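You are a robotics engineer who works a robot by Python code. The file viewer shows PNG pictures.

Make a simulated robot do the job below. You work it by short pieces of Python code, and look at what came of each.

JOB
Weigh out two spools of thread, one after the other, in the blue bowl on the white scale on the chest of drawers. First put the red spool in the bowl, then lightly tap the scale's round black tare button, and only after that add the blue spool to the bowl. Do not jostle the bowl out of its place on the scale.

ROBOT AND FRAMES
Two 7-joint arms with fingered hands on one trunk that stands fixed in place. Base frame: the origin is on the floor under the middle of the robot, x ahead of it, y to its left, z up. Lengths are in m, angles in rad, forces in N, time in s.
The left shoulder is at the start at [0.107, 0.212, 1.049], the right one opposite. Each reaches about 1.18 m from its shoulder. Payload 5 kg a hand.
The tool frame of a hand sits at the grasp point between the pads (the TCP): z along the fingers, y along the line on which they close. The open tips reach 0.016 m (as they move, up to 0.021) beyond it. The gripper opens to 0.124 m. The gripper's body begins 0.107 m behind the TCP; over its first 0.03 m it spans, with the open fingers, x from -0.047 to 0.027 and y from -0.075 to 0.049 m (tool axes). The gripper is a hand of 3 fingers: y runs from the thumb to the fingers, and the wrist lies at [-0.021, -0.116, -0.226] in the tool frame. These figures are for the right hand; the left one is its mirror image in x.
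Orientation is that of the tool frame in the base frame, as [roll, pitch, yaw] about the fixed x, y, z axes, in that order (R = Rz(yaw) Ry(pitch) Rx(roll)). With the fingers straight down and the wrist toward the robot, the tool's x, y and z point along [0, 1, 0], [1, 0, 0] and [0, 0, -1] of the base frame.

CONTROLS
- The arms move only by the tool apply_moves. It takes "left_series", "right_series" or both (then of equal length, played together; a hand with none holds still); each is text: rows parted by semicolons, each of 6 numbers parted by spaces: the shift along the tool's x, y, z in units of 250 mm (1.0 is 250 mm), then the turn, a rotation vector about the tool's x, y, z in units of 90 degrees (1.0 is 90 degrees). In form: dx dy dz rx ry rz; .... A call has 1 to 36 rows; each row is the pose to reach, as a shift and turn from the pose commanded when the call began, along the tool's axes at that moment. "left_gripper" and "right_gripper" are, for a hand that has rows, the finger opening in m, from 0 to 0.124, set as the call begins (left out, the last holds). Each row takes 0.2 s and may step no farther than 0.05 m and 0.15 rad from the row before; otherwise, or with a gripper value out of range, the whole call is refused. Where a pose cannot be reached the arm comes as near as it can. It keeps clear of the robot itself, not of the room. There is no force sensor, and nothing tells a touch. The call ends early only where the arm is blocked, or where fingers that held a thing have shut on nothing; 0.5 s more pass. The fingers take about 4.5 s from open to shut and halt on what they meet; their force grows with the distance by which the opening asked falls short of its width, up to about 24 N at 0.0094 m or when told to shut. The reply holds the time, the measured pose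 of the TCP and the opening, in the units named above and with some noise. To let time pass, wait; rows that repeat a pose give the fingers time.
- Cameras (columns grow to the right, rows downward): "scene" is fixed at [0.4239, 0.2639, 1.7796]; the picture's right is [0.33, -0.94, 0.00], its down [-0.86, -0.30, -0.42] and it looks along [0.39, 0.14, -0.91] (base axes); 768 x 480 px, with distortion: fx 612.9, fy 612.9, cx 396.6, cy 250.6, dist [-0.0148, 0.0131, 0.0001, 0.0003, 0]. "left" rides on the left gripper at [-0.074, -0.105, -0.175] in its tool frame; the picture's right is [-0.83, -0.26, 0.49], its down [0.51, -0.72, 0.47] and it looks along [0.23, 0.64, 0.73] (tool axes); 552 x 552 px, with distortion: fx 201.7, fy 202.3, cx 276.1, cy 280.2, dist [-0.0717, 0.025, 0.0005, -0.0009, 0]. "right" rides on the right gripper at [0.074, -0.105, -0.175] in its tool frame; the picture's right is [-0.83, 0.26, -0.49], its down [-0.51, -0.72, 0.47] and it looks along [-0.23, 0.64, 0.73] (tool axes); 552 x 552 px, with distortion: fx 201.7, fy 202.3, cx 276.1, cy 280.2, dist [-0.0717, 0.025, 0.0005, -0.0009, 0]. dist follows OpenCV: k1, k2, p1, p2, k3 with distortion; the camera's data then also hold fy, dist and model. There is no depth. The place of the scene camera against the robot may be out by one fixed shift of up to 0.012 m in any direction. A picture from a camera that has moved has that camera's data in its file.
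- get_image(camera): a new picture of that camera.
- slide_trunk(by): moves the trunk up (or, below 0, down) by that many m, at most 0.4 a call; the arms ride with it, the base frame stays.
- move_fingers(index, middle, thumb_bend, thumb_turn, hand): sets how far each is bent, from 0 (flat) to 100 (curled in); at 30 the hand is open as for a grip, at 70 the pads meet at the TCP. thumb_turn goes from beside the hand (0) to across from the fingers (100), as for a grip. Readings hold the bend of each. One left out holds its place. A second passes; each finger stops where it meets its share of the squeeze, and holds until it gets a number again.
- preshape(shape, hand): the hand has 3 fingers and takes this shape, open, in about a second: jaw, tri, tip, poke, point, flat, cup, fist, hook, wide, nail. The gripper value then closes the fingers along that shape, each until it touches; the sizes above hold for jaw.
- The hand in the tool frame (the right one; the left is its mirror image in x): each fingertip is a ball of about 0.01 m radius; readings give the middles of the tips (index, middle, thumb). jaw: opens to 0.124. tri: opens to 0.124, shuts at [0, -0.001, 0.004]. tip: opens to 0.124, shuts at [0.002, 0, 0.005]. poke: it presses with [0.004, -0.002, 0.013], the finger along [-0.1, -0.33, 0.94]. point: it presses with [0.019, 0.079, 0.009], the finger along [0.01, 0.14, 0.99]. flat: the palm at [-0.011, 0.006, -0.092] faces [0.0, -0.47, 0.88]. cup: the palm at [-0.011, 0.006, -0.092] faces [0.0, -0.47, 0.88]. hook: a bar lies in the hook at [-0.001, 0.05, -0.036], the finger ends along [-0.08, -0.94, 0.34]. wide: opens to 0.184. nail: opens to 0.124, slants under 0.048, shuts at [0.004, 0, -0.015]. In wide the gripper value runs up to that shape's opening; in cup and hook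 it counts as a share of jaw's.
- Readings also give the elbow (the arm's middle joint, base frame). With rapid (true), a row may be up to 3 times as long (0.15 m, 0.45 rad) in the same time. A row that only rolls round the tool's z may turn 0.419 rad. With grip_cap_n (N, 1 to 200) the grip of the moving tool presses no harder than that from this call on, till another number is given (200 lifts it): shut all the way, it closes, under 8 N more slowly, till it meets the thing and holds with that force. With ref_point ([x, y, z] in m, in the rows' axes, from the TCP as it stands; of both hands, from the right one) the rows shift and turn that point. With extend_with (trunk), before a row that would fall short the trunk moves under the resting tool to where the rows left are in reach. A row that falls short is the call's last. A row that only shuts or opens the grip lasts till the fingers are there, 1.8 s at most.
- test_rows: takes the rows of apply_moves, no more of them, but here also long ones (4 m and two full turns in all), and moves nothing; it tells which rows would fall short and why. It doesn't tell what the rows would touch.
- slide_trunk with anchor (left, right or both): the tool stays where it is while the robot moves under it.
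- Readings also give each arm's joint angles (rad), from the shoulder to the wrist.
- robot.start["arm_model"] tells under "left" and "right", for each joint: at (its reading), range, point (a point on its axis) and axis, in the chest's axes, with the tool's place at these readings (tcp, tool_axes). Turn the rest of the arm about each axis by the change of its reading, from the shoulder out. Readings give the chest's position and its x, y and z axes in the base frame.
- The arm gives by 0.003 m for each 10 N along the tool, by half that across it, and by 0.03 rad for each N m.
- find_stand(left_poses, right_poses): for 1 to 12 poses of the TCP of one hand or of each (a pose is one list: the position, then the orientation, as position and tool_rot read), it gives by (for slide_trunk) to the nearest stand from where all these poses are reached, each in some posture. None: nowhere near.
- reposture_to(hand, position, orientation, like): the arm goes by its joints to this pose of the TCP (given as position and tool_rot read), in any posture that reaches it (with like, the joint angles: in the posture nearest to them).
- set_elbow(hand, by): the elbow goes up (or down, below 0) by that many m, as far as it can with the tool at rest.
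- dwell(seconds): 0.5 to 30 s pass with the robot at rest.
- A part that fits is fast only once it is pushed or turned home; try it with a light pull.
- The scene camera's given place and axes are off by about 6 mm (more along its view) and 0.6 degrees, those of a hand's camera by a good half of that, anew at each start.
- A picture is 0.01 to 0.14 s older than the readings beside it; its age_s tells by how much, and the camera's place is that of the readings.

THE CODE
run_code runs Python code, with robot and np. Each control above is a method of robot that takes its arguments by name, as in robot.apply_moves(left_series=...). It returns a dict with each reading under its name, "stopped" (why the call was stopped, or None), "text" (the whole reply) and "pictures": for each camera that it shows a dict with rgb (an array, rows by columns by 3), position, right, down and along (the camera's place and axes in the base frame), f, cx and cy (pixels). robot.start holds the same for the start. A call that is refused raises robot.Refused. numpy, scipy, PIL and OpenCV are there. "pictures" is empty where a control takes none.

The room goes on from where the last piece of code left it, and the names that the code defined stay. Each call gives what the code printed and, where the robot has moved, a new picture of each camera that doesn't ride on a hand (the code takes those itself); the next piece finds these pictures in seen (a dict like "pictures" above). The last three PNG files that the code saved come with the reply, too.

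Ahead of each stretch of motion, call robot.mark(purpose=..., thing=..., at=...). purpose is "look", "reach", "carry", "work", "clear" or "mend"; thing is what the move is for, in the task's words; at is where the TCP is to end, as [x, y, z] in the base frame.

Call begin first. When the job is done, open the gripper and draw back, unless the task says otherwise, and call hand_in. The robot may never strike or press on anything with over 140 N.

Request:
begin()

```text
The code runs in /workdir/runs/start0.
clock: 0.0
left_position: [0.4391, 0.5473, 1.146]
left_tool_rot: [-3.141, 0.0, 1.571]
left_finger_gap: 0.1238
left_shape: jaw
left_bend: [30.0, 30.0, 30.0, 97.0]
left_fingertips: [[-0.009, 0.0703, 0.0038], [0.0161, 0.0718, 0.0054], [0.0004, -0.0715, 0.002]]
left_joint angles: [0.614, 1.396, 1.096, 2.084, 1.648, -1.979, 0.389]
left_elbow: [0.1177, 0.6886, 0.9975]
right_position: [0.6991, 0.0117, 1.1633]
right_tool_rot: [3.142, 0.0, 1.57]
right_finger_gap: 0.1236
right_shape: jaw
right_bend: [30.0, 30.0, 30.0, 97.0]
right_fingertips: [[0.0088, 0.0716, 0.0042], [-0.0154, 0.0719, 0.005], [-0.0005, -0.0714, 0.0021]]
right_joint angles: [2.459, 0.445, -1.075, 1.833, -1.88, 1.944, -1.909]
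right_elbow: [0.5374, -0.3896, 1.1629]
trunk travel left (down, up): [-0.238, 0.326]
chest position: [0.0904, -0.0009, 1.0614]
chest axes: [[0.788, 0.0002, -0.6156], [-0.0002, 1.0, 0.0], [0.6156, 0.0001, 0.788]]
at 0 s; pictures: scene
```

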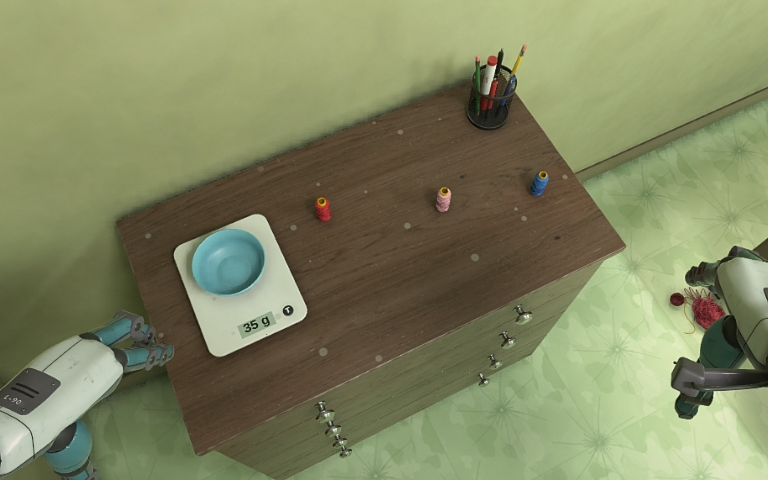

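```python
import numpy as np, cv2
from PIL import Image
print(robot.start.keys())
print(robot.start["arm_model"])
P={}
for c in ["scene","left","right"]:
    r=robot.get_image(camera=c)
    p=r["pictures"][c]
    P[c]=p
    print(c,{k:v for k,v in p.items() if k!='rgb'})
    im=Image.fromarray(p['rgb'])
    im=im.resize((im.width*2,im.height*2),Image.LANCZOS)
    im.save(f"{c}0.png")
print(r["text"])
```

```text
dict_keys(['stopped', 'text', 'clock', 'left_position', 'left_tool_rot', 'left_finger_gap', 'left_shape', 'left_bend', 'left_fingertips', 'left_joint angles', 'left_elbow', 'right_position', 'right_tool_rot', 'right_finger_gap', 'right_shape', 'right_bend', 'right_fingertips', 'right_joint angles', 'right_elbow', 'trunk travel left (down, up)', 'chest position', 'chest axes', 'pictures', 'arm_model'])
{'left': {'at': [0.61436, 1.39574, 1.09589, 2.08357, 1.64707, -1.97885, 0.38903], 'range': [[-1.15192, 2.96706], [-0.40143, 2.56563], [-2.56563, 2.56563], [0.03491, 2.51327], [-2.86234, 2.86234], [-2.00713, 2.00713], [-3.00197, 3.00197]], 'point': [[0.02, 0.1279, 0.0], [0.02, 0.2117, 0.0], [0.0344, 0.3531, -0.0204], [0.0633, 0.6884, -0.0329], [0.041, 0.6727, 0.1103], [-0.0081, 0.5682, 0.3875], [0.045, 0.5682, 0.3733]], 'axis': [[0.0, -1.0, 0.0], [0.8171, 0.0, 0.5765], [-0.1004, -0.9847, 0.1423], [0.9863, -0.0796, 0.1447], [0.1636, 0.3481, -0.9231], [-0.0982, -0.9253, -0.3663], [-0.9659, 0.0, 0.2588]], 'slides': [False, False, False, False, False, False, False], 'tcp': [0.222, 0.5468, 0.2811], 'tool_axes': [[0.0, 1.0, 0.0], [0.788, 0.0, 0.6157], [0.6157, 0.0, -0.788]]}, 'right': {'at': [2.45969, 0.44576, -1.07425, 1.83207, -1.88042, 1.94499, -1.90956], 'range': [[-1.15192, 2.96706], [-0.40143, 2.56563], [-2.56563, 2.56563], [0.03491, 2.51327], [-2.86234, 2.86234], [-2.00713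, 2.00713], [-3.00197, 3.00197]], 'point': [[0.02, -0.128, 0.0], [0.02, -0.2117, 0.0], [0.1016, -0.2736, 0.1005], [0.2873, -0.3895, 0.3565], [0.2672, -0.273, 0.4419], [0.1851, -0.0094, 0.56], [0.2383, -0.0094, 0.5458]], 'axis': [[0.0, -1.0, 0.0], [0.7764, 0.0, -0.6302], [0.5687, -0.4311, 0.7006], [-0.8121, -0.4298, 0.3947], [-0.2734, 0.8778, 0.3934], [-0.2436, 0.3324, -0.9111], [0.9661, 0.0002, -0.2583]], 'slides': [False, False, False, False, False, False, False], 'tcp': [0.4153, 0.012, 0.4537], 'tool_axes': [[-0.0002, 1.0, 0.0], [0.7877, 0.0001, 0.6161], [0.6161, 0.0002, -0.7877]]}}
scene {'position': array([0.4239, 0.2639, 1.7796]), 'right': array([ 0.3281, -0.9446,  0.    ]), 'down': array([-0.8584, -0.2982, -0.4174]), 'along': array([ 0.3943,  0.137 , -0.9087]), 'f': 612.9, 'cx': 396.6, 'cy': 250.6, 'fy': 612.9, 'dist': array([-0.0148,  0.0131,  0.0001,  0.0003,  0.    ]), 'model': 'radial', 'age_s': 0.027}
left {'position': array([0.3341, 0.4742, 1.3212]), 'right': array([-0.2632, -0.8298, -0.4921]), 'down': array([-0.721 ,  0.5081, -0.4711]), 'along': array([ 0.641 ,  0.2307, -0.732 ]), 'f': 201.7, 'cx': 276.1, 'cy': 280.2, 'fy': 202.3, 'dist': array([-0.0717,  0.025 ,  0.0005, -0.0009,  0.    ]), 'model': 'radial', 'age_s': 0.035}
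right {'position': array([0.5922, 0.0859, 1.339 ]), 'right': array([ 0.2624, -0.8297,  0.4927]), 'down': array([-0.7215, -0.5078, -0.4708]), 'along': array([ 0.6408, -0.2318, -0.7319]), 'f': 201.7, 'cx': 276.1, 'cy': 280.2, 'fy': 202.3, 'dist': array([-0.0717,  0.025 ,  0.0005, -0.0009,  0.    ]), 'model': 'radial', 'age_s': 0.043}
taken
at 0 s; pictures: scene0.png, left0.png, right0.png
```

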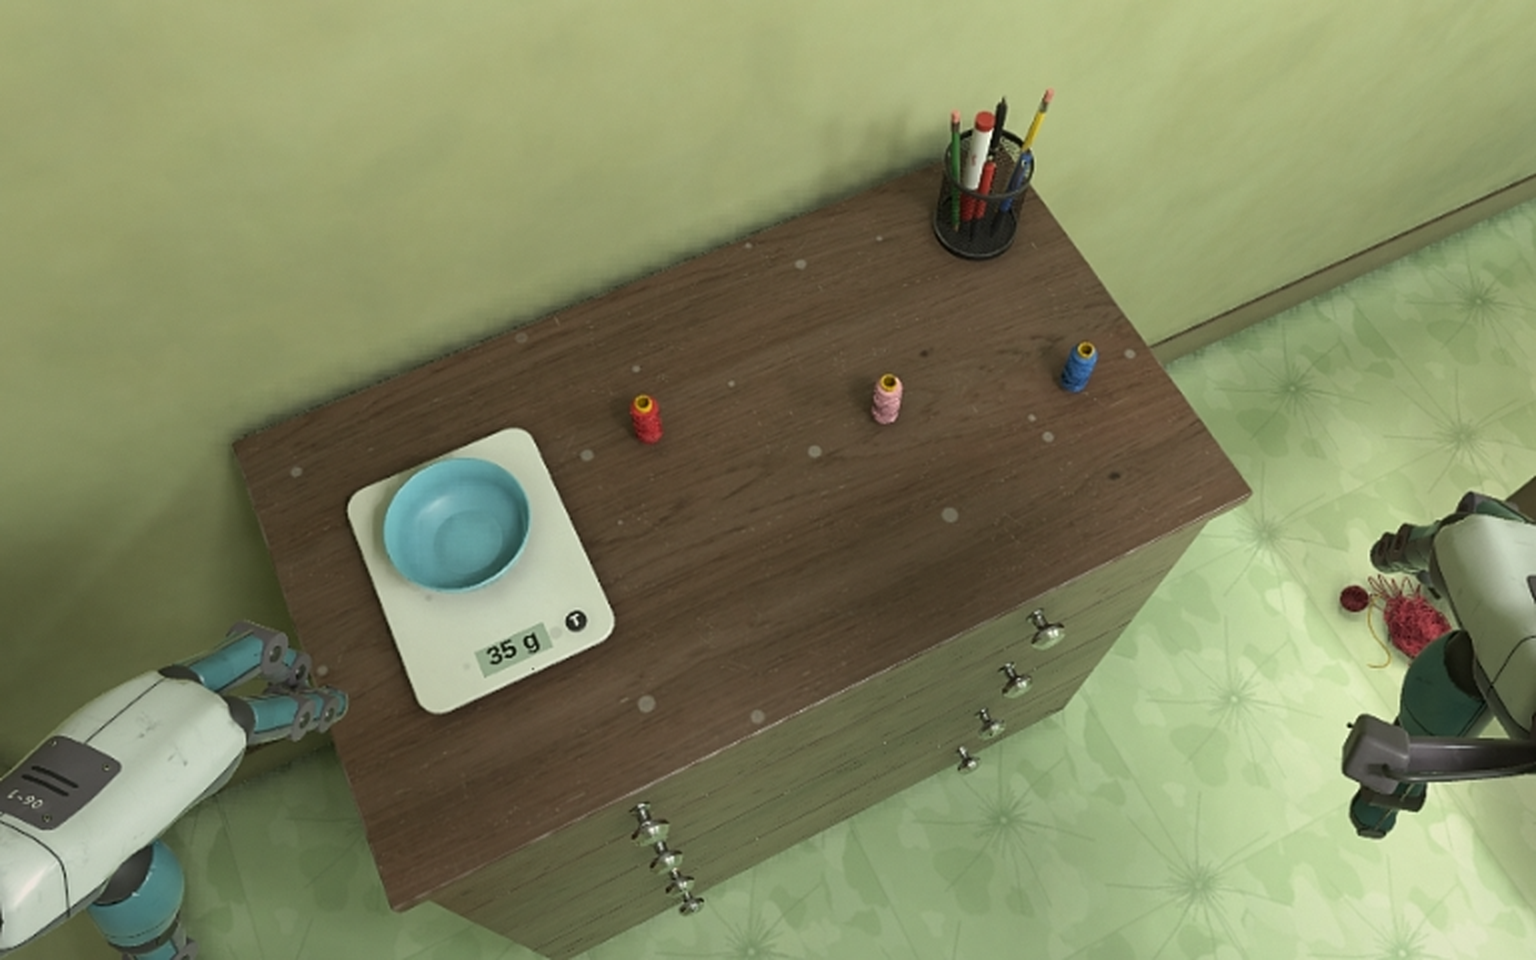

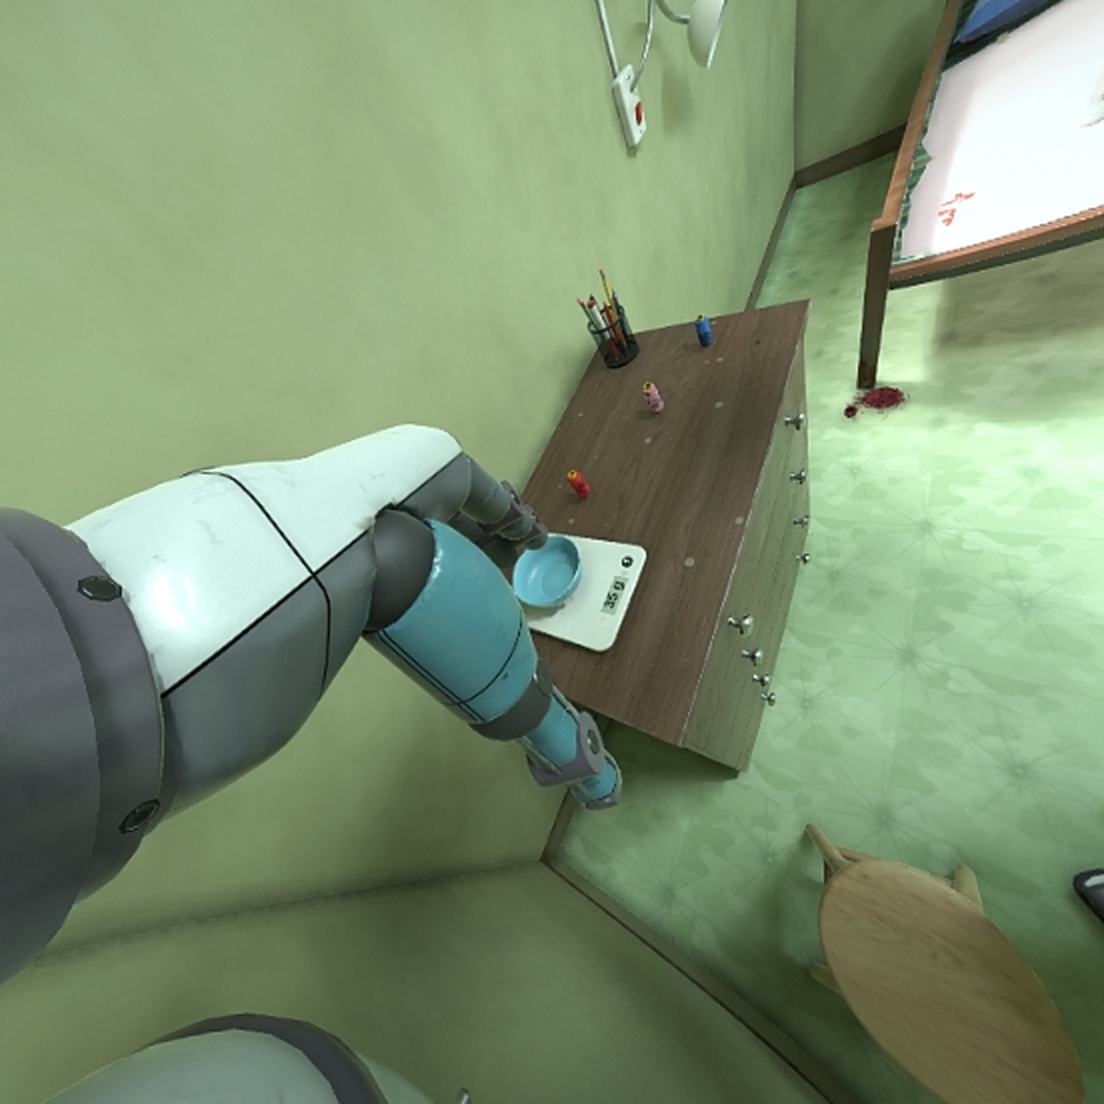

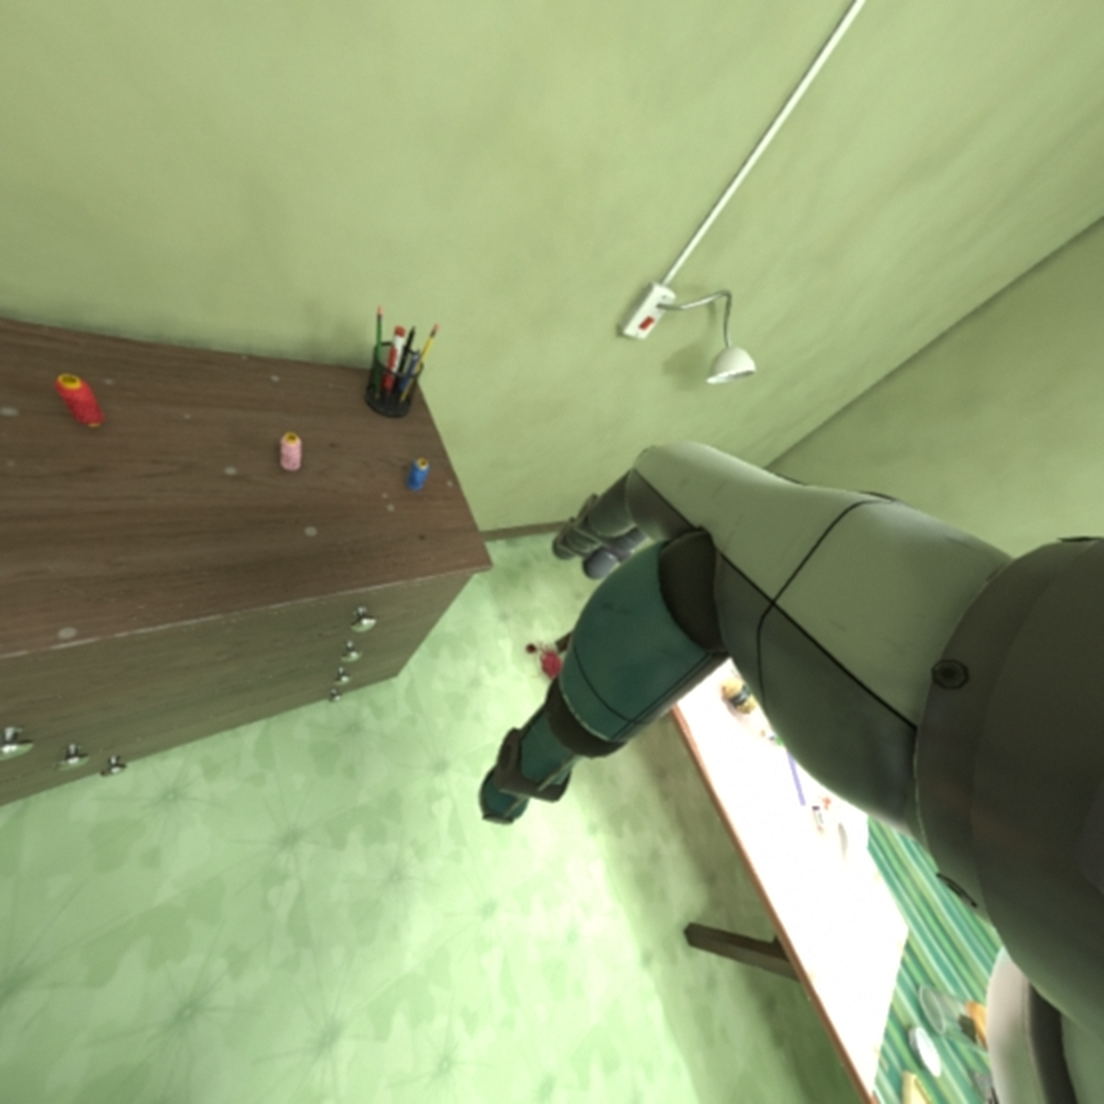

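```python
from PIL import ImageDraw
def crop(p,cx,cy,h,s,step=10):
    x0,y0=int(cx-h),int(cy-h)
    im=Image.fromarray(p['rgb']).crop((x0,y0,x0+2*h,y0+2*h)).resize((2*h*s,2*h*s),Image.BICUBIC)
    d=ImageDraw.Draw(im)
    for x in range((x0//step+1)*step,x0+2*h,step):
        X=(x-x0+.5)*s; d.line([X,0,X,8],fill=(255,255,0)); d.text((X+2,8),str(x),fill=(255,255,0))
    for y in range((y0//step+1)*step,y0+2*h,step):
        Y=(y-y0+.5)*s; d.line([0,Y,8,Y],fill=(255,255,0)); d.text((10,Y-4),str(y),fill=(255,255,0))
    for x in range((x0//step+1)*step,x0+2*h,step):
        for y in range((y0//step+1)*step,y0+2*h,step):
            X=(x-x0+.5)*s;Y=(y-y0+.5)*s; d.ellipse([X-1,Y-1,X+1,Y+1],fill=(0,255,255))
    return im
def tile(ims,nc,name):
    w=max(i.width for i in ims);h=max(i.height for i in ims)
    nr=(len(ims)+nc-1)//nc
    o=Image.new('RGB',(w*nc,h*nr))
    for k,i in enumerate(ims): o.paste(i,((k%nc)*w,(k//nc)*h))
    o.save(name)
S,L,Rr=P['scene'],P['left'],P['right']
tile([crop(S,322,209,20,10),crop(S,443,199,20,10),crop(S,540,183,20,10),
      crop(L,289,242,20,10),crop(L,326,198,20,10),crop(L,352,165,20,10),
      crop(Rr,40,200,20,10),crop(Rr,145,226,20,10),crop(Rr,209,237,20,10)],3,'a.png')
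tile([crop(S,240,285,80,5,20),crop(L,290,295,50,8,10)],2,'b.png')
```

```text
at 0 s; pictures: a.png, b.png
```

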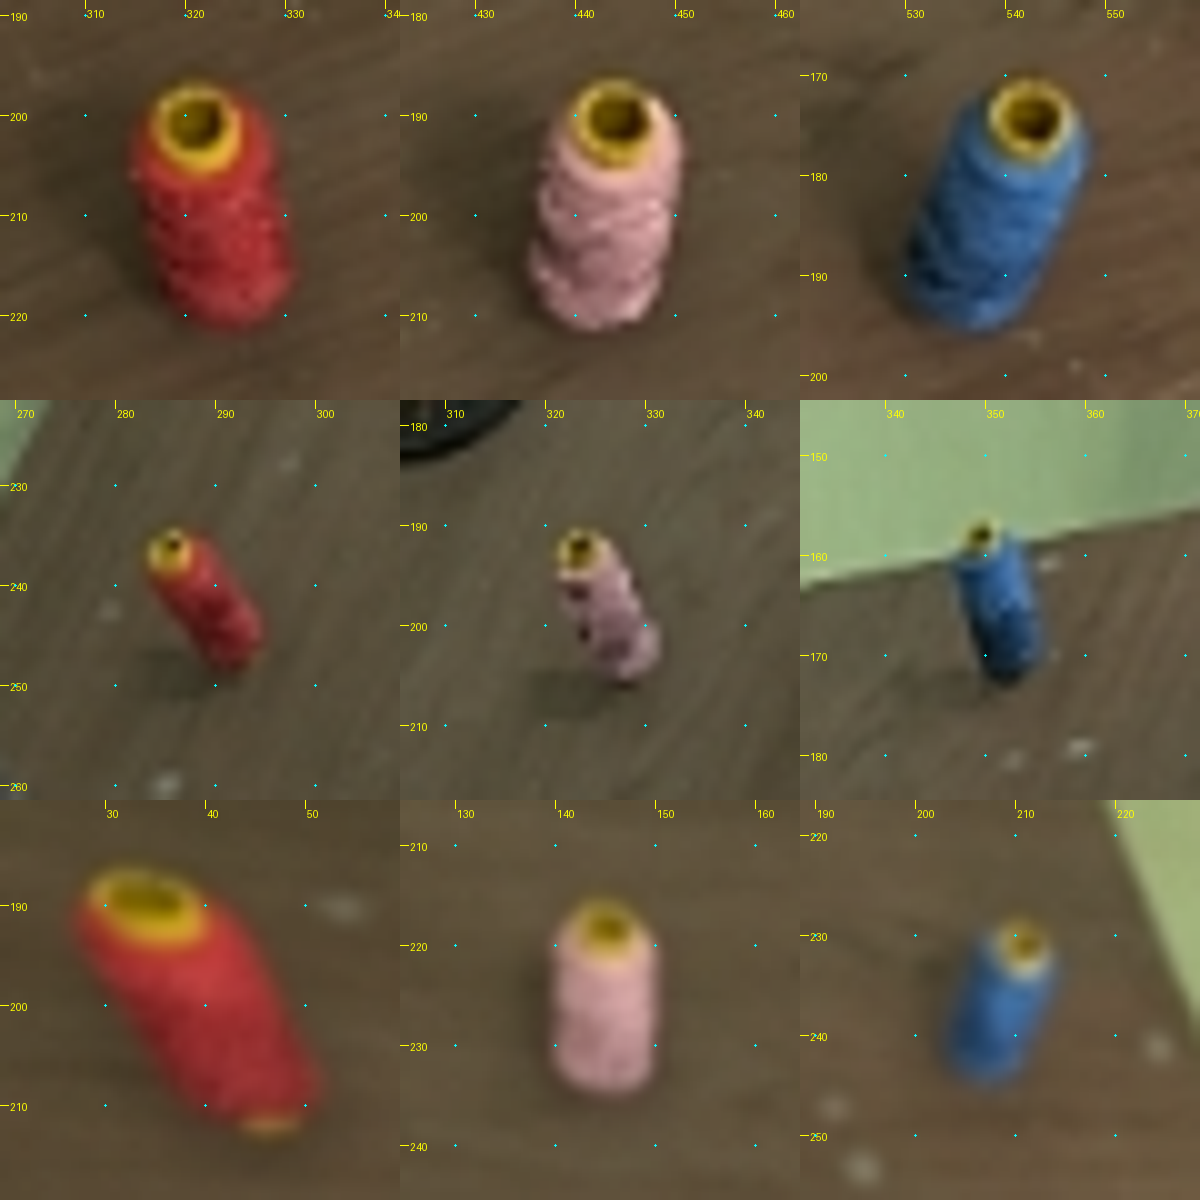

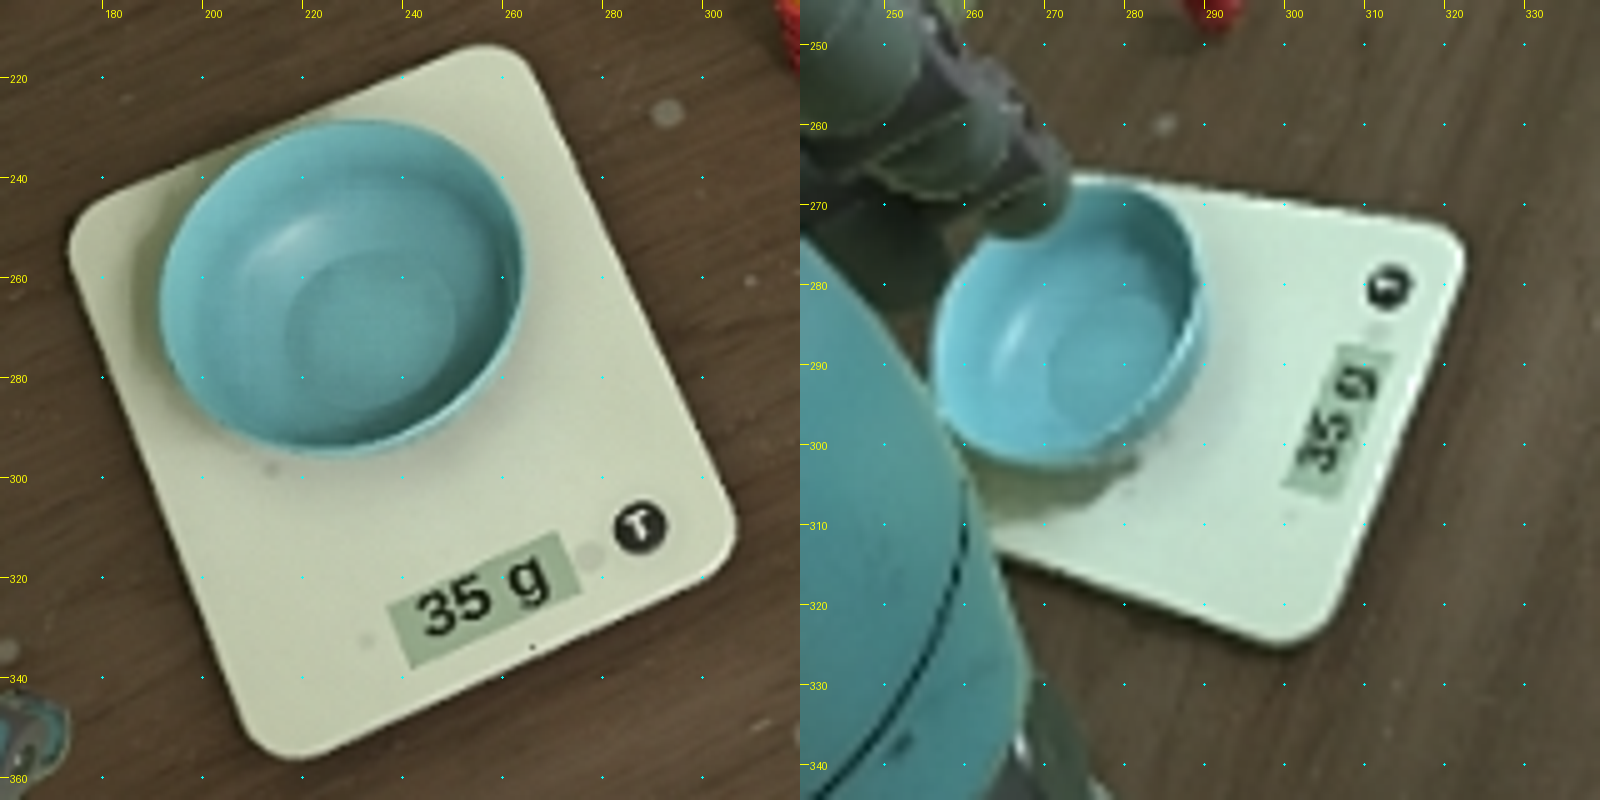

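```python
def Kof(p): return np.array([[p['f'],0,p['cx']],[0,p['fy'],p['cy']],[0,0,1.]])
def Rof(p): return np.array([p['right'],p['down'],p['along']]).T
def ray(p,uv):
    n=cv2.undistortPointsIter(np.array([[uv]],float),Kof(p),np.array(p['dist'],float),None,None,(3,100,1e-10))[0,0]
    d=Rof(p)@np.array([n[0],n[1],1]);return np.array(p['position']),d/np.linalg.norm(d)
def proj(p,X):
    X=np.atleast_2d(X).astype(float)
    Xc=(X-p['position'])@Rof(p)
    return cv2.projectPoints(Xc,np.zeros(3),np.zeros(3),Kof(p),np.array(p['dist'],float))[0][:,0]
def tri(obs):
    A=np.zeros((3,3));b=np.zeros(3)
    for p,uv in obs:
        o,d=ray(p,uv);M=np.eye(3)-np.outer(d,d);A+=M;b+=M@o
    X=np.linalg.solve(A,b)
    return X,[np.round(proj(p,X)[0]-uv,1) for p,uv in obs]
def onz(p,uv,z):
    o,d=ray(p,uv);return o+d*(z-o[2])/d[2]
np.set_printoptions(precision=4,suppress=True)
pts={'red':[(321.2,200.6),(285.7,236.1),(33.9,189.4)],
'pink':[(444.1,190.2),(323.5,192.2),(145.1,218.2)],
'blue':[(542.9,174.2),(349.6,157.9),(211,230.9)],
'tare':[(287.5,310),(313,280.3),None],
'spot1':[(293,227),(285,260),(4.5,205.5)],
'cornerFR':[(626,246.5),(404,149.5),(245.5,283.5)],
'cornerFL':[(196,455),(341,372),None],
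'spot2':[(474.5,257),(359.2,202.2),(155,265.3)],
'spot3':[(407,225.5),(323.7,220),(115,235)],
'spot4':[(378.5,358),(369,260),(33.3,316.3)],
'spot5':[(322.8,351.8),(344.5,281),None],
}
for k,v in pts.items():
    print(k,*tri([(p,uv) for p,uv in zip([S,L,Rr],v) if uv]))
```

```text
red [0.8671 0.5363 0.8706] [array([9.4, 1.5]), array([-0.8,  2.8]), array([-5.7, -5.3])]
pink [0.952  0.3462 0.8727] [array([8.6, 2.1]), array([-0.6,  2.3]), array([-3.1, -3.9])]
blue [1.0352 0.1951 0.8758] [array([8.1, 2.6]), array([-0.5,  1.8]), array([-2.5, -3.2])]
tare [0.6632 0.5229 0.8695] [array([2.8, 2.8]), array([-2.3, -0. ])]
spot1 [0.8337 0.5842 0.8063] [array([9.1, 0.5]), array([-0.4,  2.9]), array([-6.8, -5.4])]
cornerFR [0.9772 0.0237 0.817 ] [array([6.4, 3.2]), array([0.5, 1.2]), array([-2.1, -3.4])]
cornerFL [0.4206 0.5511 0.9006] [array([1.7, 3.1]), array([-2.5, -0.8])]
spot2 [0.8774 0.2641 0.8121] [array([8.2, 2. ]), array([-0.5,  1.9]), array([-3.2, -3.1])]
spot3 [0.8994 0.3936 0.81  ] [array([8.5, 1.3]), array([-0.4,  2.3]), array([-3.5, -3.5])]
spot4 [0.6582 0.362  0.8091] [array([8.3, 0.9]), array([-0.3,  2.5]), array([-5.7, -3.5])]
spot5 [0.6233 0.4513 0.8508] [array([1.8, 2.6]), array([-1.9, -0.2])]
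at 0 s; pictures: none, as the robot has not moved
```

```python
def avgpic(c,n=6):
    ps=[robot.get_image(camera=c)["pictures"][c] for _ in range(n)]
    p=dict(ps[0]); p['rgb']=np.mean([q['rgb'].astype(float) for q in ps],0).round().astype(np.uint8)
    for k in ['position','right','down','along']: p[k]=np.mean([q[k] for q in ps],0)
    print(c,'pos sd',np.std([q['position'] for q in ps],0),np.std([q['along'] for q in ps],0))
    return p
S=avgpic('scene');L=avgpic('left');Rr=avgpic('right')
def rect(p,z,x0,x1,y0,y1,res):
    xs=np.arange(x1,x0,-res);ys=np.arange(y1,y0,-res)
    X,Y=np.meshgrid(xs,ys,indexing='ij')
    W=np.stack([X.ravel(),Y.ravel(),np.full(X.size,z)],1)
    uv=proj(p,W).reshape(X.shape+(2,)).astype(np.float32)
    return cv2.remap(p['rgb'],uv[...,0],uv[...,1],cv2.INTER_CUBIC)
tile([Image.fromarray(rect(p,0.81,0.4,1.3,0,0.95,0.0015)) for p in (S,L,Rr)],3,'a.png')
tile([Image.fromarray(rect(p,0.0,0.0,2.0,-1,1,0.0033)) for p in (S,L,Rr)],3,'b.png')
print(L['position'],Rr['position'])
```

```text
scene pos sd [0. 0. 0.] [0. 0. 0.]
left pos sd [0. 0. 0.] [0. 0. 0.]
right pos sd [0. 0. 0.] [0. 0. 0.]
[0.3341 0.4742 1.3212] [0.5922 0.0859 1.339 ]
at 0 s; pictures: a.png, b.png
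```

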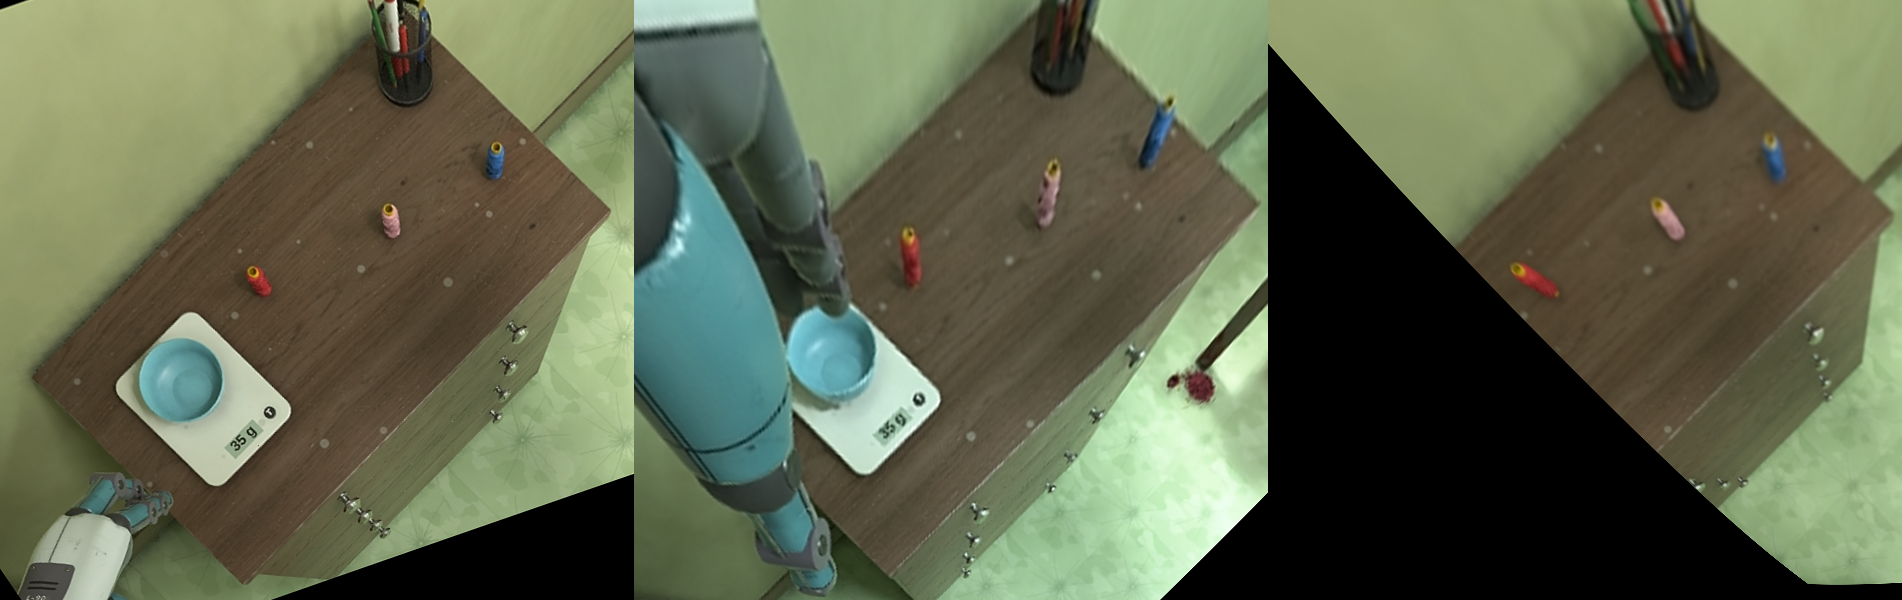

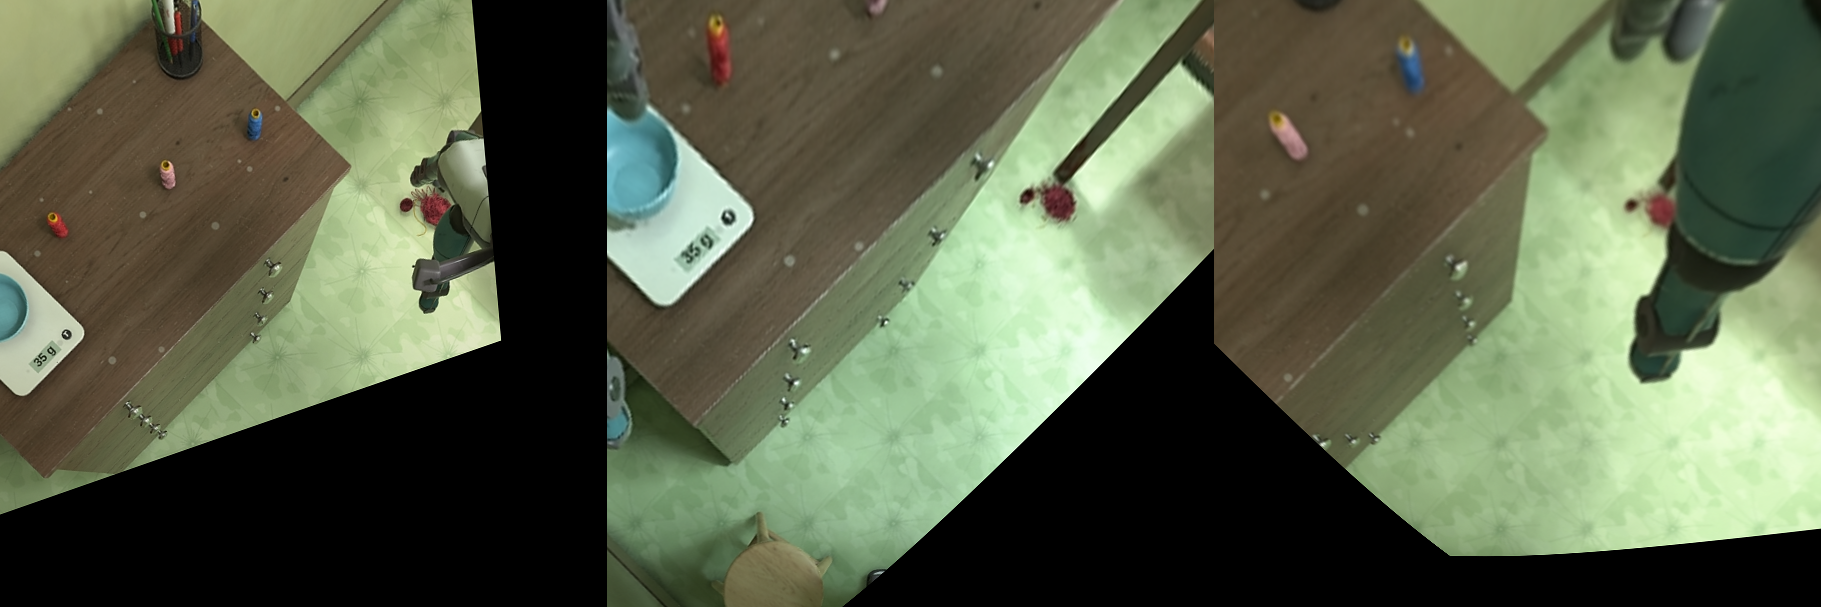

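```python
from scipy.optimize import least_squares
from scipy.spatial.transform import Rotation as Rot
def gray(a): return cv2.cvtColor(a,cv2.COLOR_RGB2GRAY).astype(np.float32)
def patch(p,X,h,res):
    n=int(h/res); g=np.arange(-n,n+1)*res
    A,B=np.meshgrid(g,g,indexing='ij')
    W=np.stack([X[0]+A.ravel(),X[1]+B.ravel(),np.full(A.size,X[2])],1)
    uv=proj(p,W).reshape(A.shape+(2,)).astype(np.float32)
    return cv2.remap(gray(p['rgb']),uv[...,0],uv[...,1],cv2.INTER_CUBIC)
def match(pa,pb,X,h,srch,res,s1=1.2,s2=8):
    a=patch(pa,X,h+srch,res);b=patch(pb,X,h+srch,res)
    f=lambda a:cv2.GaussianBlur(a,(0,0),s1)-cv2.GaussianBlur(a,(0,0),s2)
    a=f(a);b=f(b);m=int(srch/res)
    t=a[m:-m,m:-m]
    c=cv2.matchTemplate(b,t,cv2.TM_CCOEFF_NORMED)
    i,j=np.unravel_index(c.argmax(),c.shape)
    if not(0<i<c.shape[0]-1 and 0<j<c.shape[1]-1): return None,0,None
    di=.5*(c[i-1,j]-c[i+1,j])/(c[i-1,j]-2*c[i,j]+c[i+1,j]);dj=.5*(c[i,j-1]-c[i,j+1])/(c[i,j-1]-2*c[i,j]+c[i,j+1])
    d=np.array([(i+di-m)*res,(j+dj-m)*res,0])
    return proj(pb,X+d)[0],c[i,j],d
tops=[(293,227),(474.5,257),(407,225.5),(378.5,358),(322.8,351.8),(400,132),(523.5,218),(564.5,176.5),(557,237.5),(462,176.5),(317.7,184),(365.5,191.5)]
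floor=[(501,410),(599,442),(617,349),(633,267),(646,194),(731,218),(739,150),(376,470),(700,470)]
OBS=[]
for kind,lst,z,h,sr,res in [('top',tops,0.81,0.018,0.035,0.0015),('floor',floor,0.0,0.11,0.08,0.004)]:
    for uv in lst:
        X=onz(S,uv,z);o={'S':np.array(uv,float)};s=f"{kind} {uv} "
        for n,p in [('L',L),('R',Rr)]:
            m,c,d=match(S,p,X,h,sr,res)
            s+=f"{n} {c:.2f} {d} {m} | "
            if c>0.55: o[n]=m
        print(s)
        OBS.append((kind,X,o))
```

```text
top (293, 227) L 0.95 [ 0.0135 -0.0211  0.    ] [285.0673 259.9913] | R 0.62 [ 0.0008 -0.0325  0.    ] [  4.5846 205.0645] | 
top (474.5, 257) L 0.98 [ 0.0109 -0.0216  0.    ] [359.036  201.8828] | R 0.98 [-0.0019 -0.025   0.    ] [154.9722 265.1423] | 
top (407, 225.5) L 0.98 [ 0.0123 -0.0214  0.    ] [323.607  219.8609] | R 0.97 [-0.0018 -0.0279  0.    ] [114.9289 235.0165] | 
top (378.5, 358) L 0.96 [ 0.0098 -0.0197  0.    ] [369.4618 259.5572] | R 0.86 [ 0.0019 -0.0242  0.    ] [ 33.4535 315.8578] | 
top (322.8, 351.8) L 0.99 [ 0.0106 -0.019   0.    ] [344.4642 280.6373] | R 0.84 [-0.0195  0.0238  0.    ] [-135.9465  300.3824] | 
top (400, 132) L 0.95 [ 0.0155 -0.0226  0.    ] [289.8898 206.8511] | R 0.94 [-0.0053 -0.0319  0.    ] [137.0489 188.8845] | 
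top (523.5, 218) L 0.95 [ 0.0118 -0.0228  0.    ] [359.3887 179.3128] | R 0.94 [-0.0037 -0.0251  0.    ] [194.792  253.4096] | 
top (564.5, 176.5) L 0.57 [ 0.0122 -0.0256  0.    ] [356.6654 160.9322] | R 0.85 [-0.0057 -0.0245  0.    ] [224.0725 241.255 ] | 
top (557, 237.5) L 0.95 [ 0.0109 -0.0228  0.    ] [378.3597 170.7928] | R 0.93 [-0.0032 -0.0237  0.    ] [210.7198 268.2846] | 
top (462, 176.5) L 0.46 [-0.0257 -0.0023  0.    ] [323.6767 201.1048] | R 0.92 [-0.0046 -0.028   0.    ] [166.018  222.3625] | 
top (317.7, 184) L 0.72 [ 0.0136 -0.0208  0.    ] [279.4768 242.6877] | R 0.68 [-0.0015 -0.0329  0.    ] [ 54.3023 190.3793] | 
top (365.5, 191.5) L 0.91 [ 0.0135 -0.0214  0.    ] [297.7467 227.8786] | R 0.92 [-0.003  -0.0305  0.    ] [ 93.3253 207.842 ] | 
floor (501, 410) L 0.62 [ 0.054  -0.0676  0.    ] [419.0956 280.4499] | R 0.77 [-0.0082 -0.0131  0.    ] [172.7075 364.0525] | 
floor (599, 442) L 0.27 [0.0322 0.0357 0.    ] [449.4516 267.339 ] | R 0.30 [ 0.0244 -0.0043  0.    ] [218.1862 376.9208] | 
floor (617, 349) L 0.78 [ 0.0208 -0.0372  0.    ] [427.6752 234.598 ] | R 0.97 [-0.0016 -0.0322  0.    ] [237.536  341.0714] | 
floor (633, 267) L 0.00 None None | R 0.55 [ 0.0029 -0.0348  0.    ] [251.5777 307.7722] | 
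floor (646, 194) L 0.29 [0.0193 0.0526 0.    ] [368.9265 203.1657] | R 0.92 [-0.0017 -0.0366  0.    ] [262.02   281.8016] | 
floor (731, 218) L 0.51 [-0.0644 -0.0005  0.    ] [411.7016 184.5934] | R 0.00 None None | 
floor (739, 150) L 0.00 None None | R 0.00 None None | 
floor (376, 470) L 0.31 [ 0.0445 -0.0437  0.    ] [401.3798 344.0322] | R 0.40 [ 0.0204 -0.0293  0.    ] [ 90.8832 390.0015] | 
floor (700, 470) L 0.26 [0.0193 0.059  0.    ] [492.7165 243.7771] | R 0.24 [ 0.0758 -0.0707  0.    ] [268.5244 386.6983] |
at 0 s; pictures: none, as the robot has not moved
```

```python
def enh(a):
    g=gray(a);g=cv2.GaussianBlur(g,(0,0),1.)-cv2.GaussianBlur(g,(0,0),15)
    return Image.fromarray(np.clip(128+g*9,0,255).astype(np.uint8)).convert('RGB')
tile([enh(rect(p,0.0,0.3,1.9,-0.6,0.5,0.002)) for p in (S,L,Rr)],3,'b.png')
tile([crop(S,498,70,35,6),crop(S,680,300,35,6),crop(S,510,345,50,4),
      crop(L,300,150,21,10),crop(L,430,205,21,10),crop(L,335,45,35,6),
      crop(Rr,203,170,21,10),crop(Rr,270,325,21,10),crop(Rr,345,165,35,6)],3,'a.png')
```

```text
at 0 s; pictures: b.png, a.png
```

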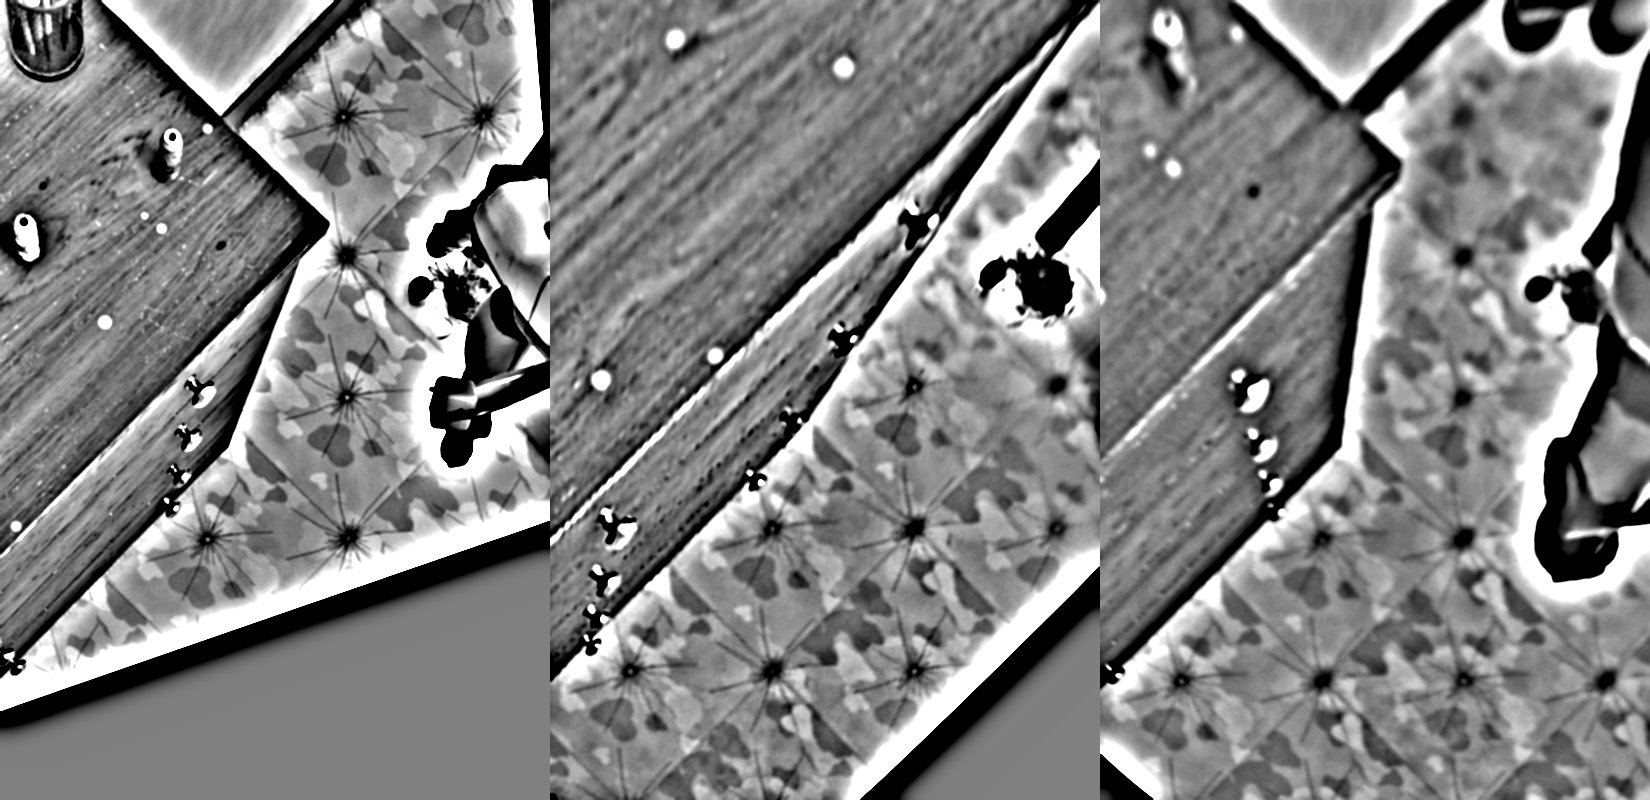

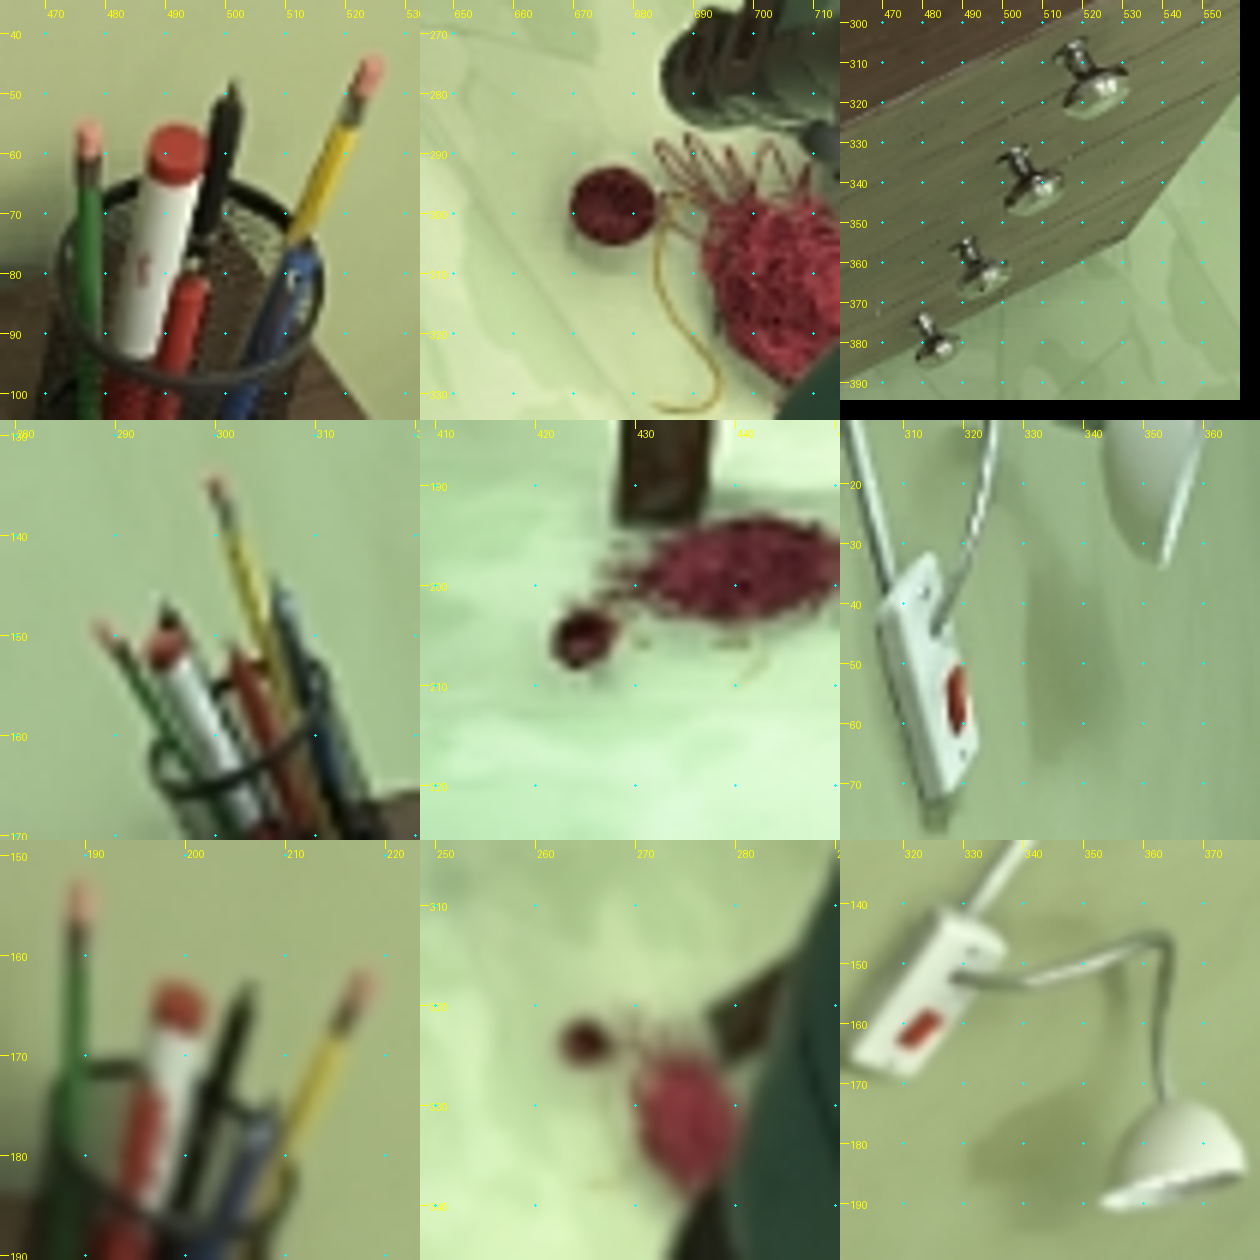

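```python
def fl(p,u,v): return proj(p,[1.9-v*0.002,0.5-u*0.002,0])[0]
stars=[{'S':(347,397),'L':(914-550,385.5),'R':(1463-1100,397.5)},
{'S':(348,537),'L':(914.5-550,528),'R':(1464-1100,538.5)},
{'S':(207,538.5),'L':(772.5-550,528),'R':(1322.5-1100,538.5)},
{'S':(346,256),'R':(1463-1100,256.5)},
{'S':(344,117),'R':(1463-1100,116)},
{'L':(631-550,670),'R':(1181-1100,680)},
{'L':(772.5-550,670),'R':(1323-1100,680)},
{'L':(914.5-550,670),'R':(1464.5-1100,680)}]
CAM={'S':S,'L':L,'R':Rr}
FE=[]
for i,s in enumerate(stars): FE.append((f'f{i}','floor',{k:fl(CAM[k],*v) for k,v in s.items()}))
for i,(kind,X,o) in enumerate(OBS[:12]):
    o=dict(o)
    if i==4: o.pop('R')
    FE.append((f't{i}','top',o))
for k in ['red','pink','blue','tare']:
    FE.append((k,'free',{n:np.array(uv) for n,uv in zip('SLR',pts[k]) if uv}))
FE+= [('g','free',{'S':(477.3,57.5),'L':(288.9,149.8),'R':(189.5,154.5)}),
('y','free',{'S':(523.8,47),'L':(300.2,135),'R':(217.6,163.2)}),
('m','free',{'S':(492,60),'L':(295.2,151.3),'R':(199.5,165.3)}),
('ball','free',{'S':(676.7,298.7),'L':(424.8,205.2),'R':(265,323.6)}),
('sw','free',{'L':(319,56),'R':(322.8,161)})]
def adj(p,e):
    q=dict(p);R=Rof(p);q['position']=p['position']+R@e[:3]
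    R2=R@Rot.from_rotvec(e[3:]).as_matrix();q['right'],q['down'],q['along']=R2.T
    return q
GRP={'S':0,'L':1,'R':2}
def BA(FE,CAM,GRP,sig=0.35,verbose=True):
    x0=[0]*18+[0.81]
    for n,kind,o in FE:
        if kind=='free': X=tri([(CAM[k],v) for k,v in o.items()])[0];x0+=list(X)
        else:
            k=list(o)[0];x0+=list(onz(CAM[k],o[k],0.81 if kind=='top' else 0)[:2])
    keys=[k for k in CAM if GRP[k]>0]; n0=len(x0); x0+=[0]*(6*len(keys))
    def unpack(x):
        cams={k:adj(CAM[k],x[6*GRP[k]:6*GRP[k]+6]+(x[n0+6*keys.index(k):n0+6*keys.index(k)+6] if k in keys else 0)) for k in CAM};i=19;Xs={}
        for n,kind,o in FE:
            if kind=='free': Xs[n]=x[i:i+3];i+=3
            else: Xs[n]=np.array([x[i],x[i+1],x[18] if kind=='top' else 0]);i+=2
        return cams,Xs
    pr=np.array([.007]*3+[.007]*3+([.0025]*3+[.004]*3)*2)
    def f(x):
        cams,Xs=unpack(x);r=[x[:18]/pr,x[n0:]/np.tile([.0005]*3+[.001]*3,len(keys))]
        for k in cams:
            it=[(Xs[n],o[k]) for n,kind,o in FE if k in o]
            if it: r.append(((proj(cams[k],np.array([a for a,b in it]))-np.array([b for a,b in it]))/sig).ravel())
        return np.concatenate(r)
    s=least_squares(f,np.array(x0,float),x_scale=0.01,loss='soft_l1',f_scale=2)
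    cams,Xs=unpack(s.x);C=np.linalg.inv(s.jac.T@s.jac)
    if verbose:
        print(s.x[:18].reshape(3,6),'ztop',s.x[18],np.sqrt(C[18,18]),'cost',s.cost)
        for n,kind,o in FE: print(n,Xs[n],{k:np.round(proj(cams[k],Xs[n])[0]-v,1).tolist() for k,v in o.items()})
    return cams,Xs,s.x
cams,Xs,xx=BA(FE,CAM,GRP)
```

```text
[[ 0.0084  0.0043  0.0016  0.0037  0.0107  0.0038]
 [-0.0008  0.0043  0.0007 -0.0058  0.0016  0.0004]
 [ 0.0026 -0.0011  0.0006  0.006  -0.0018  0.0042]] ztop 0.7998483417971811 0.0025869278961737573 cost 15.099427421106327
f0 [ 1.1149 -0.2205  0.    ] {'S': [-0.1, -0.1], 'L': [0.3, -0.1], 'R': [0.0, 0.1]}
f1 [ 0.8332 -0.2206  0.    ] {'S': [0.1, 0.2], 'L': [-0.2, -0.0], 'R': [-0.1, -0.2]}
f2 [0.8324 0.062  0.    ] {'S': [0.1, 0.0], 'L': [-0.1, 0.0], 'R': [-0.1, -0.0]}
f3 [ 1.3983 -0.2214  0.    ] {'S': [-0.1, -0.0], 'R': [0.1, 0.1]}
f4 [ 1.6787 -0.2202  0.    ] {'S': [0.0, -0.1], 'R': [-0.1, 0.2]}
f5 [0.5487 0.3439 0.    ] {'L': [-0.2, 0.2], 'R': [0.2, 0.1]}
f6 [0.5493 0.0604 0.    ] {'L': [0.1, 0.0], 'R': [-0.0, -0.1]}
f7 [ 0.5497 -0.2224  0.    ] {'L': [0.1, 0.1], 'R': [-0.0, -0.1]}
t0 [0.8398 0.5824 0.7998] {'S': [0.3, -0.2], 'L': [0.2, 0.0], 'R': [-0.2, 0.0]}
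t1 [0.8878 0.2597 0.7998] {'S': [0.0, 0.0], 'L': [-0.0, 0.0], 'R': [0.0, -0.0]}
t2 [0.9083 0.391  0.7998] {'S': [0.0, -0.0], 'L': [0.1, 0.0], 'R': [-0.0, -0.0]}
t3 [0.6633 0.3589 0.7998] {'S': [-0.1, 0.1], 'L': [-0.3, 0.2], 'R': [0.2, 0.1]}
t4 [0.6439 0.4483 0.7998] {'S': [-0.0, -0.0], 'L': [0.0, -0.0]}
t5 [1.0967 0.4675 0.7998] {'S': [0.0, -0.1], 'L': [0.2, -0.0], 'R': [-0.1, -0.0]}
t6 [0.991  0.1968 0.7998] {'S': [-0.0, 0.0], 'L': [0.0, -0.0], 'R': [-0.0, -0.0]}
t7 [1.1012 0.1449 0.7998] {'S': [-0.0, 0.1], 'L': [-0.3, 0.1], 'R': [0.2, 0.1]}
t8 [0.9722 0.1309 0.7998] {'S': [-0.0, -0.0], 'L': [-0.0, -0.0], 'R': [-0.0, 0.0]}
t9 [1.0389 0.3262 0.7998] {'S': [0.0, 0.0], 'R': [-0.0, -0.1]}
t10 [0.9368 0.5742 0.7998] {'S': [0.0, -0.2], 'L': [0.3, -0.1], 'R': [-0.2, 0.0]}
t11 [0.9501 0.4853 0.7998] {'S': [-0.1, 0.0], 'L': [0.2, 0.1], 'R': [0.1, -0.1]}
red [0.8741 0.5351 0.8635] {'S': [0.1, 0.2], 'L': [-0.3, 0.1], 'R': [0.1, -0.2]}
pink [0.9627 0.343  0.8624] {'S': [0.0, 0.1], 'L': [-0.1, 0.1], 'R': [0.1, -0.1]}
blue [1.0505 0.1888 0.8622] {'S': [0.0, -0.0], 'L': [-0.1, -0.1], 'R': [-0.0, 0.1]}
tare [0.6864 0.5254 0.8193] {'S': [-0.1, -0.1], 'L': [0.2, -0.0]}
g [1.169  0.3554 0.9694] {'S': [-0.2, -0.1], 'L': [0.3, -0.2], 'R': [-0.0, 0.1]}
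y [1.2174 0.2854 0.9698] {'S': [-0.0, 0.0], 'L': [-0.0, -0.0], 'R': [0.0, 0.0]}
m [1.2028 0.3329 0.9357] {'S': [0.0, 0.1], 'L': [-0.2, 0.0], 'R': [0.1, -0.1]}
ball [ 1.3252 -0.3623  0.0189] {'S': [-0.0, -0.0], 'L': [-0.0, -0.0], 'R': [0.1, 0.1]}
sw [ 1.6363 -0.0248  1.0444] {'L': [-0.1, -0.1], 'R': [-0.0, 0.1]}
at 0 s; pictures: none, as the robot has not moved
```

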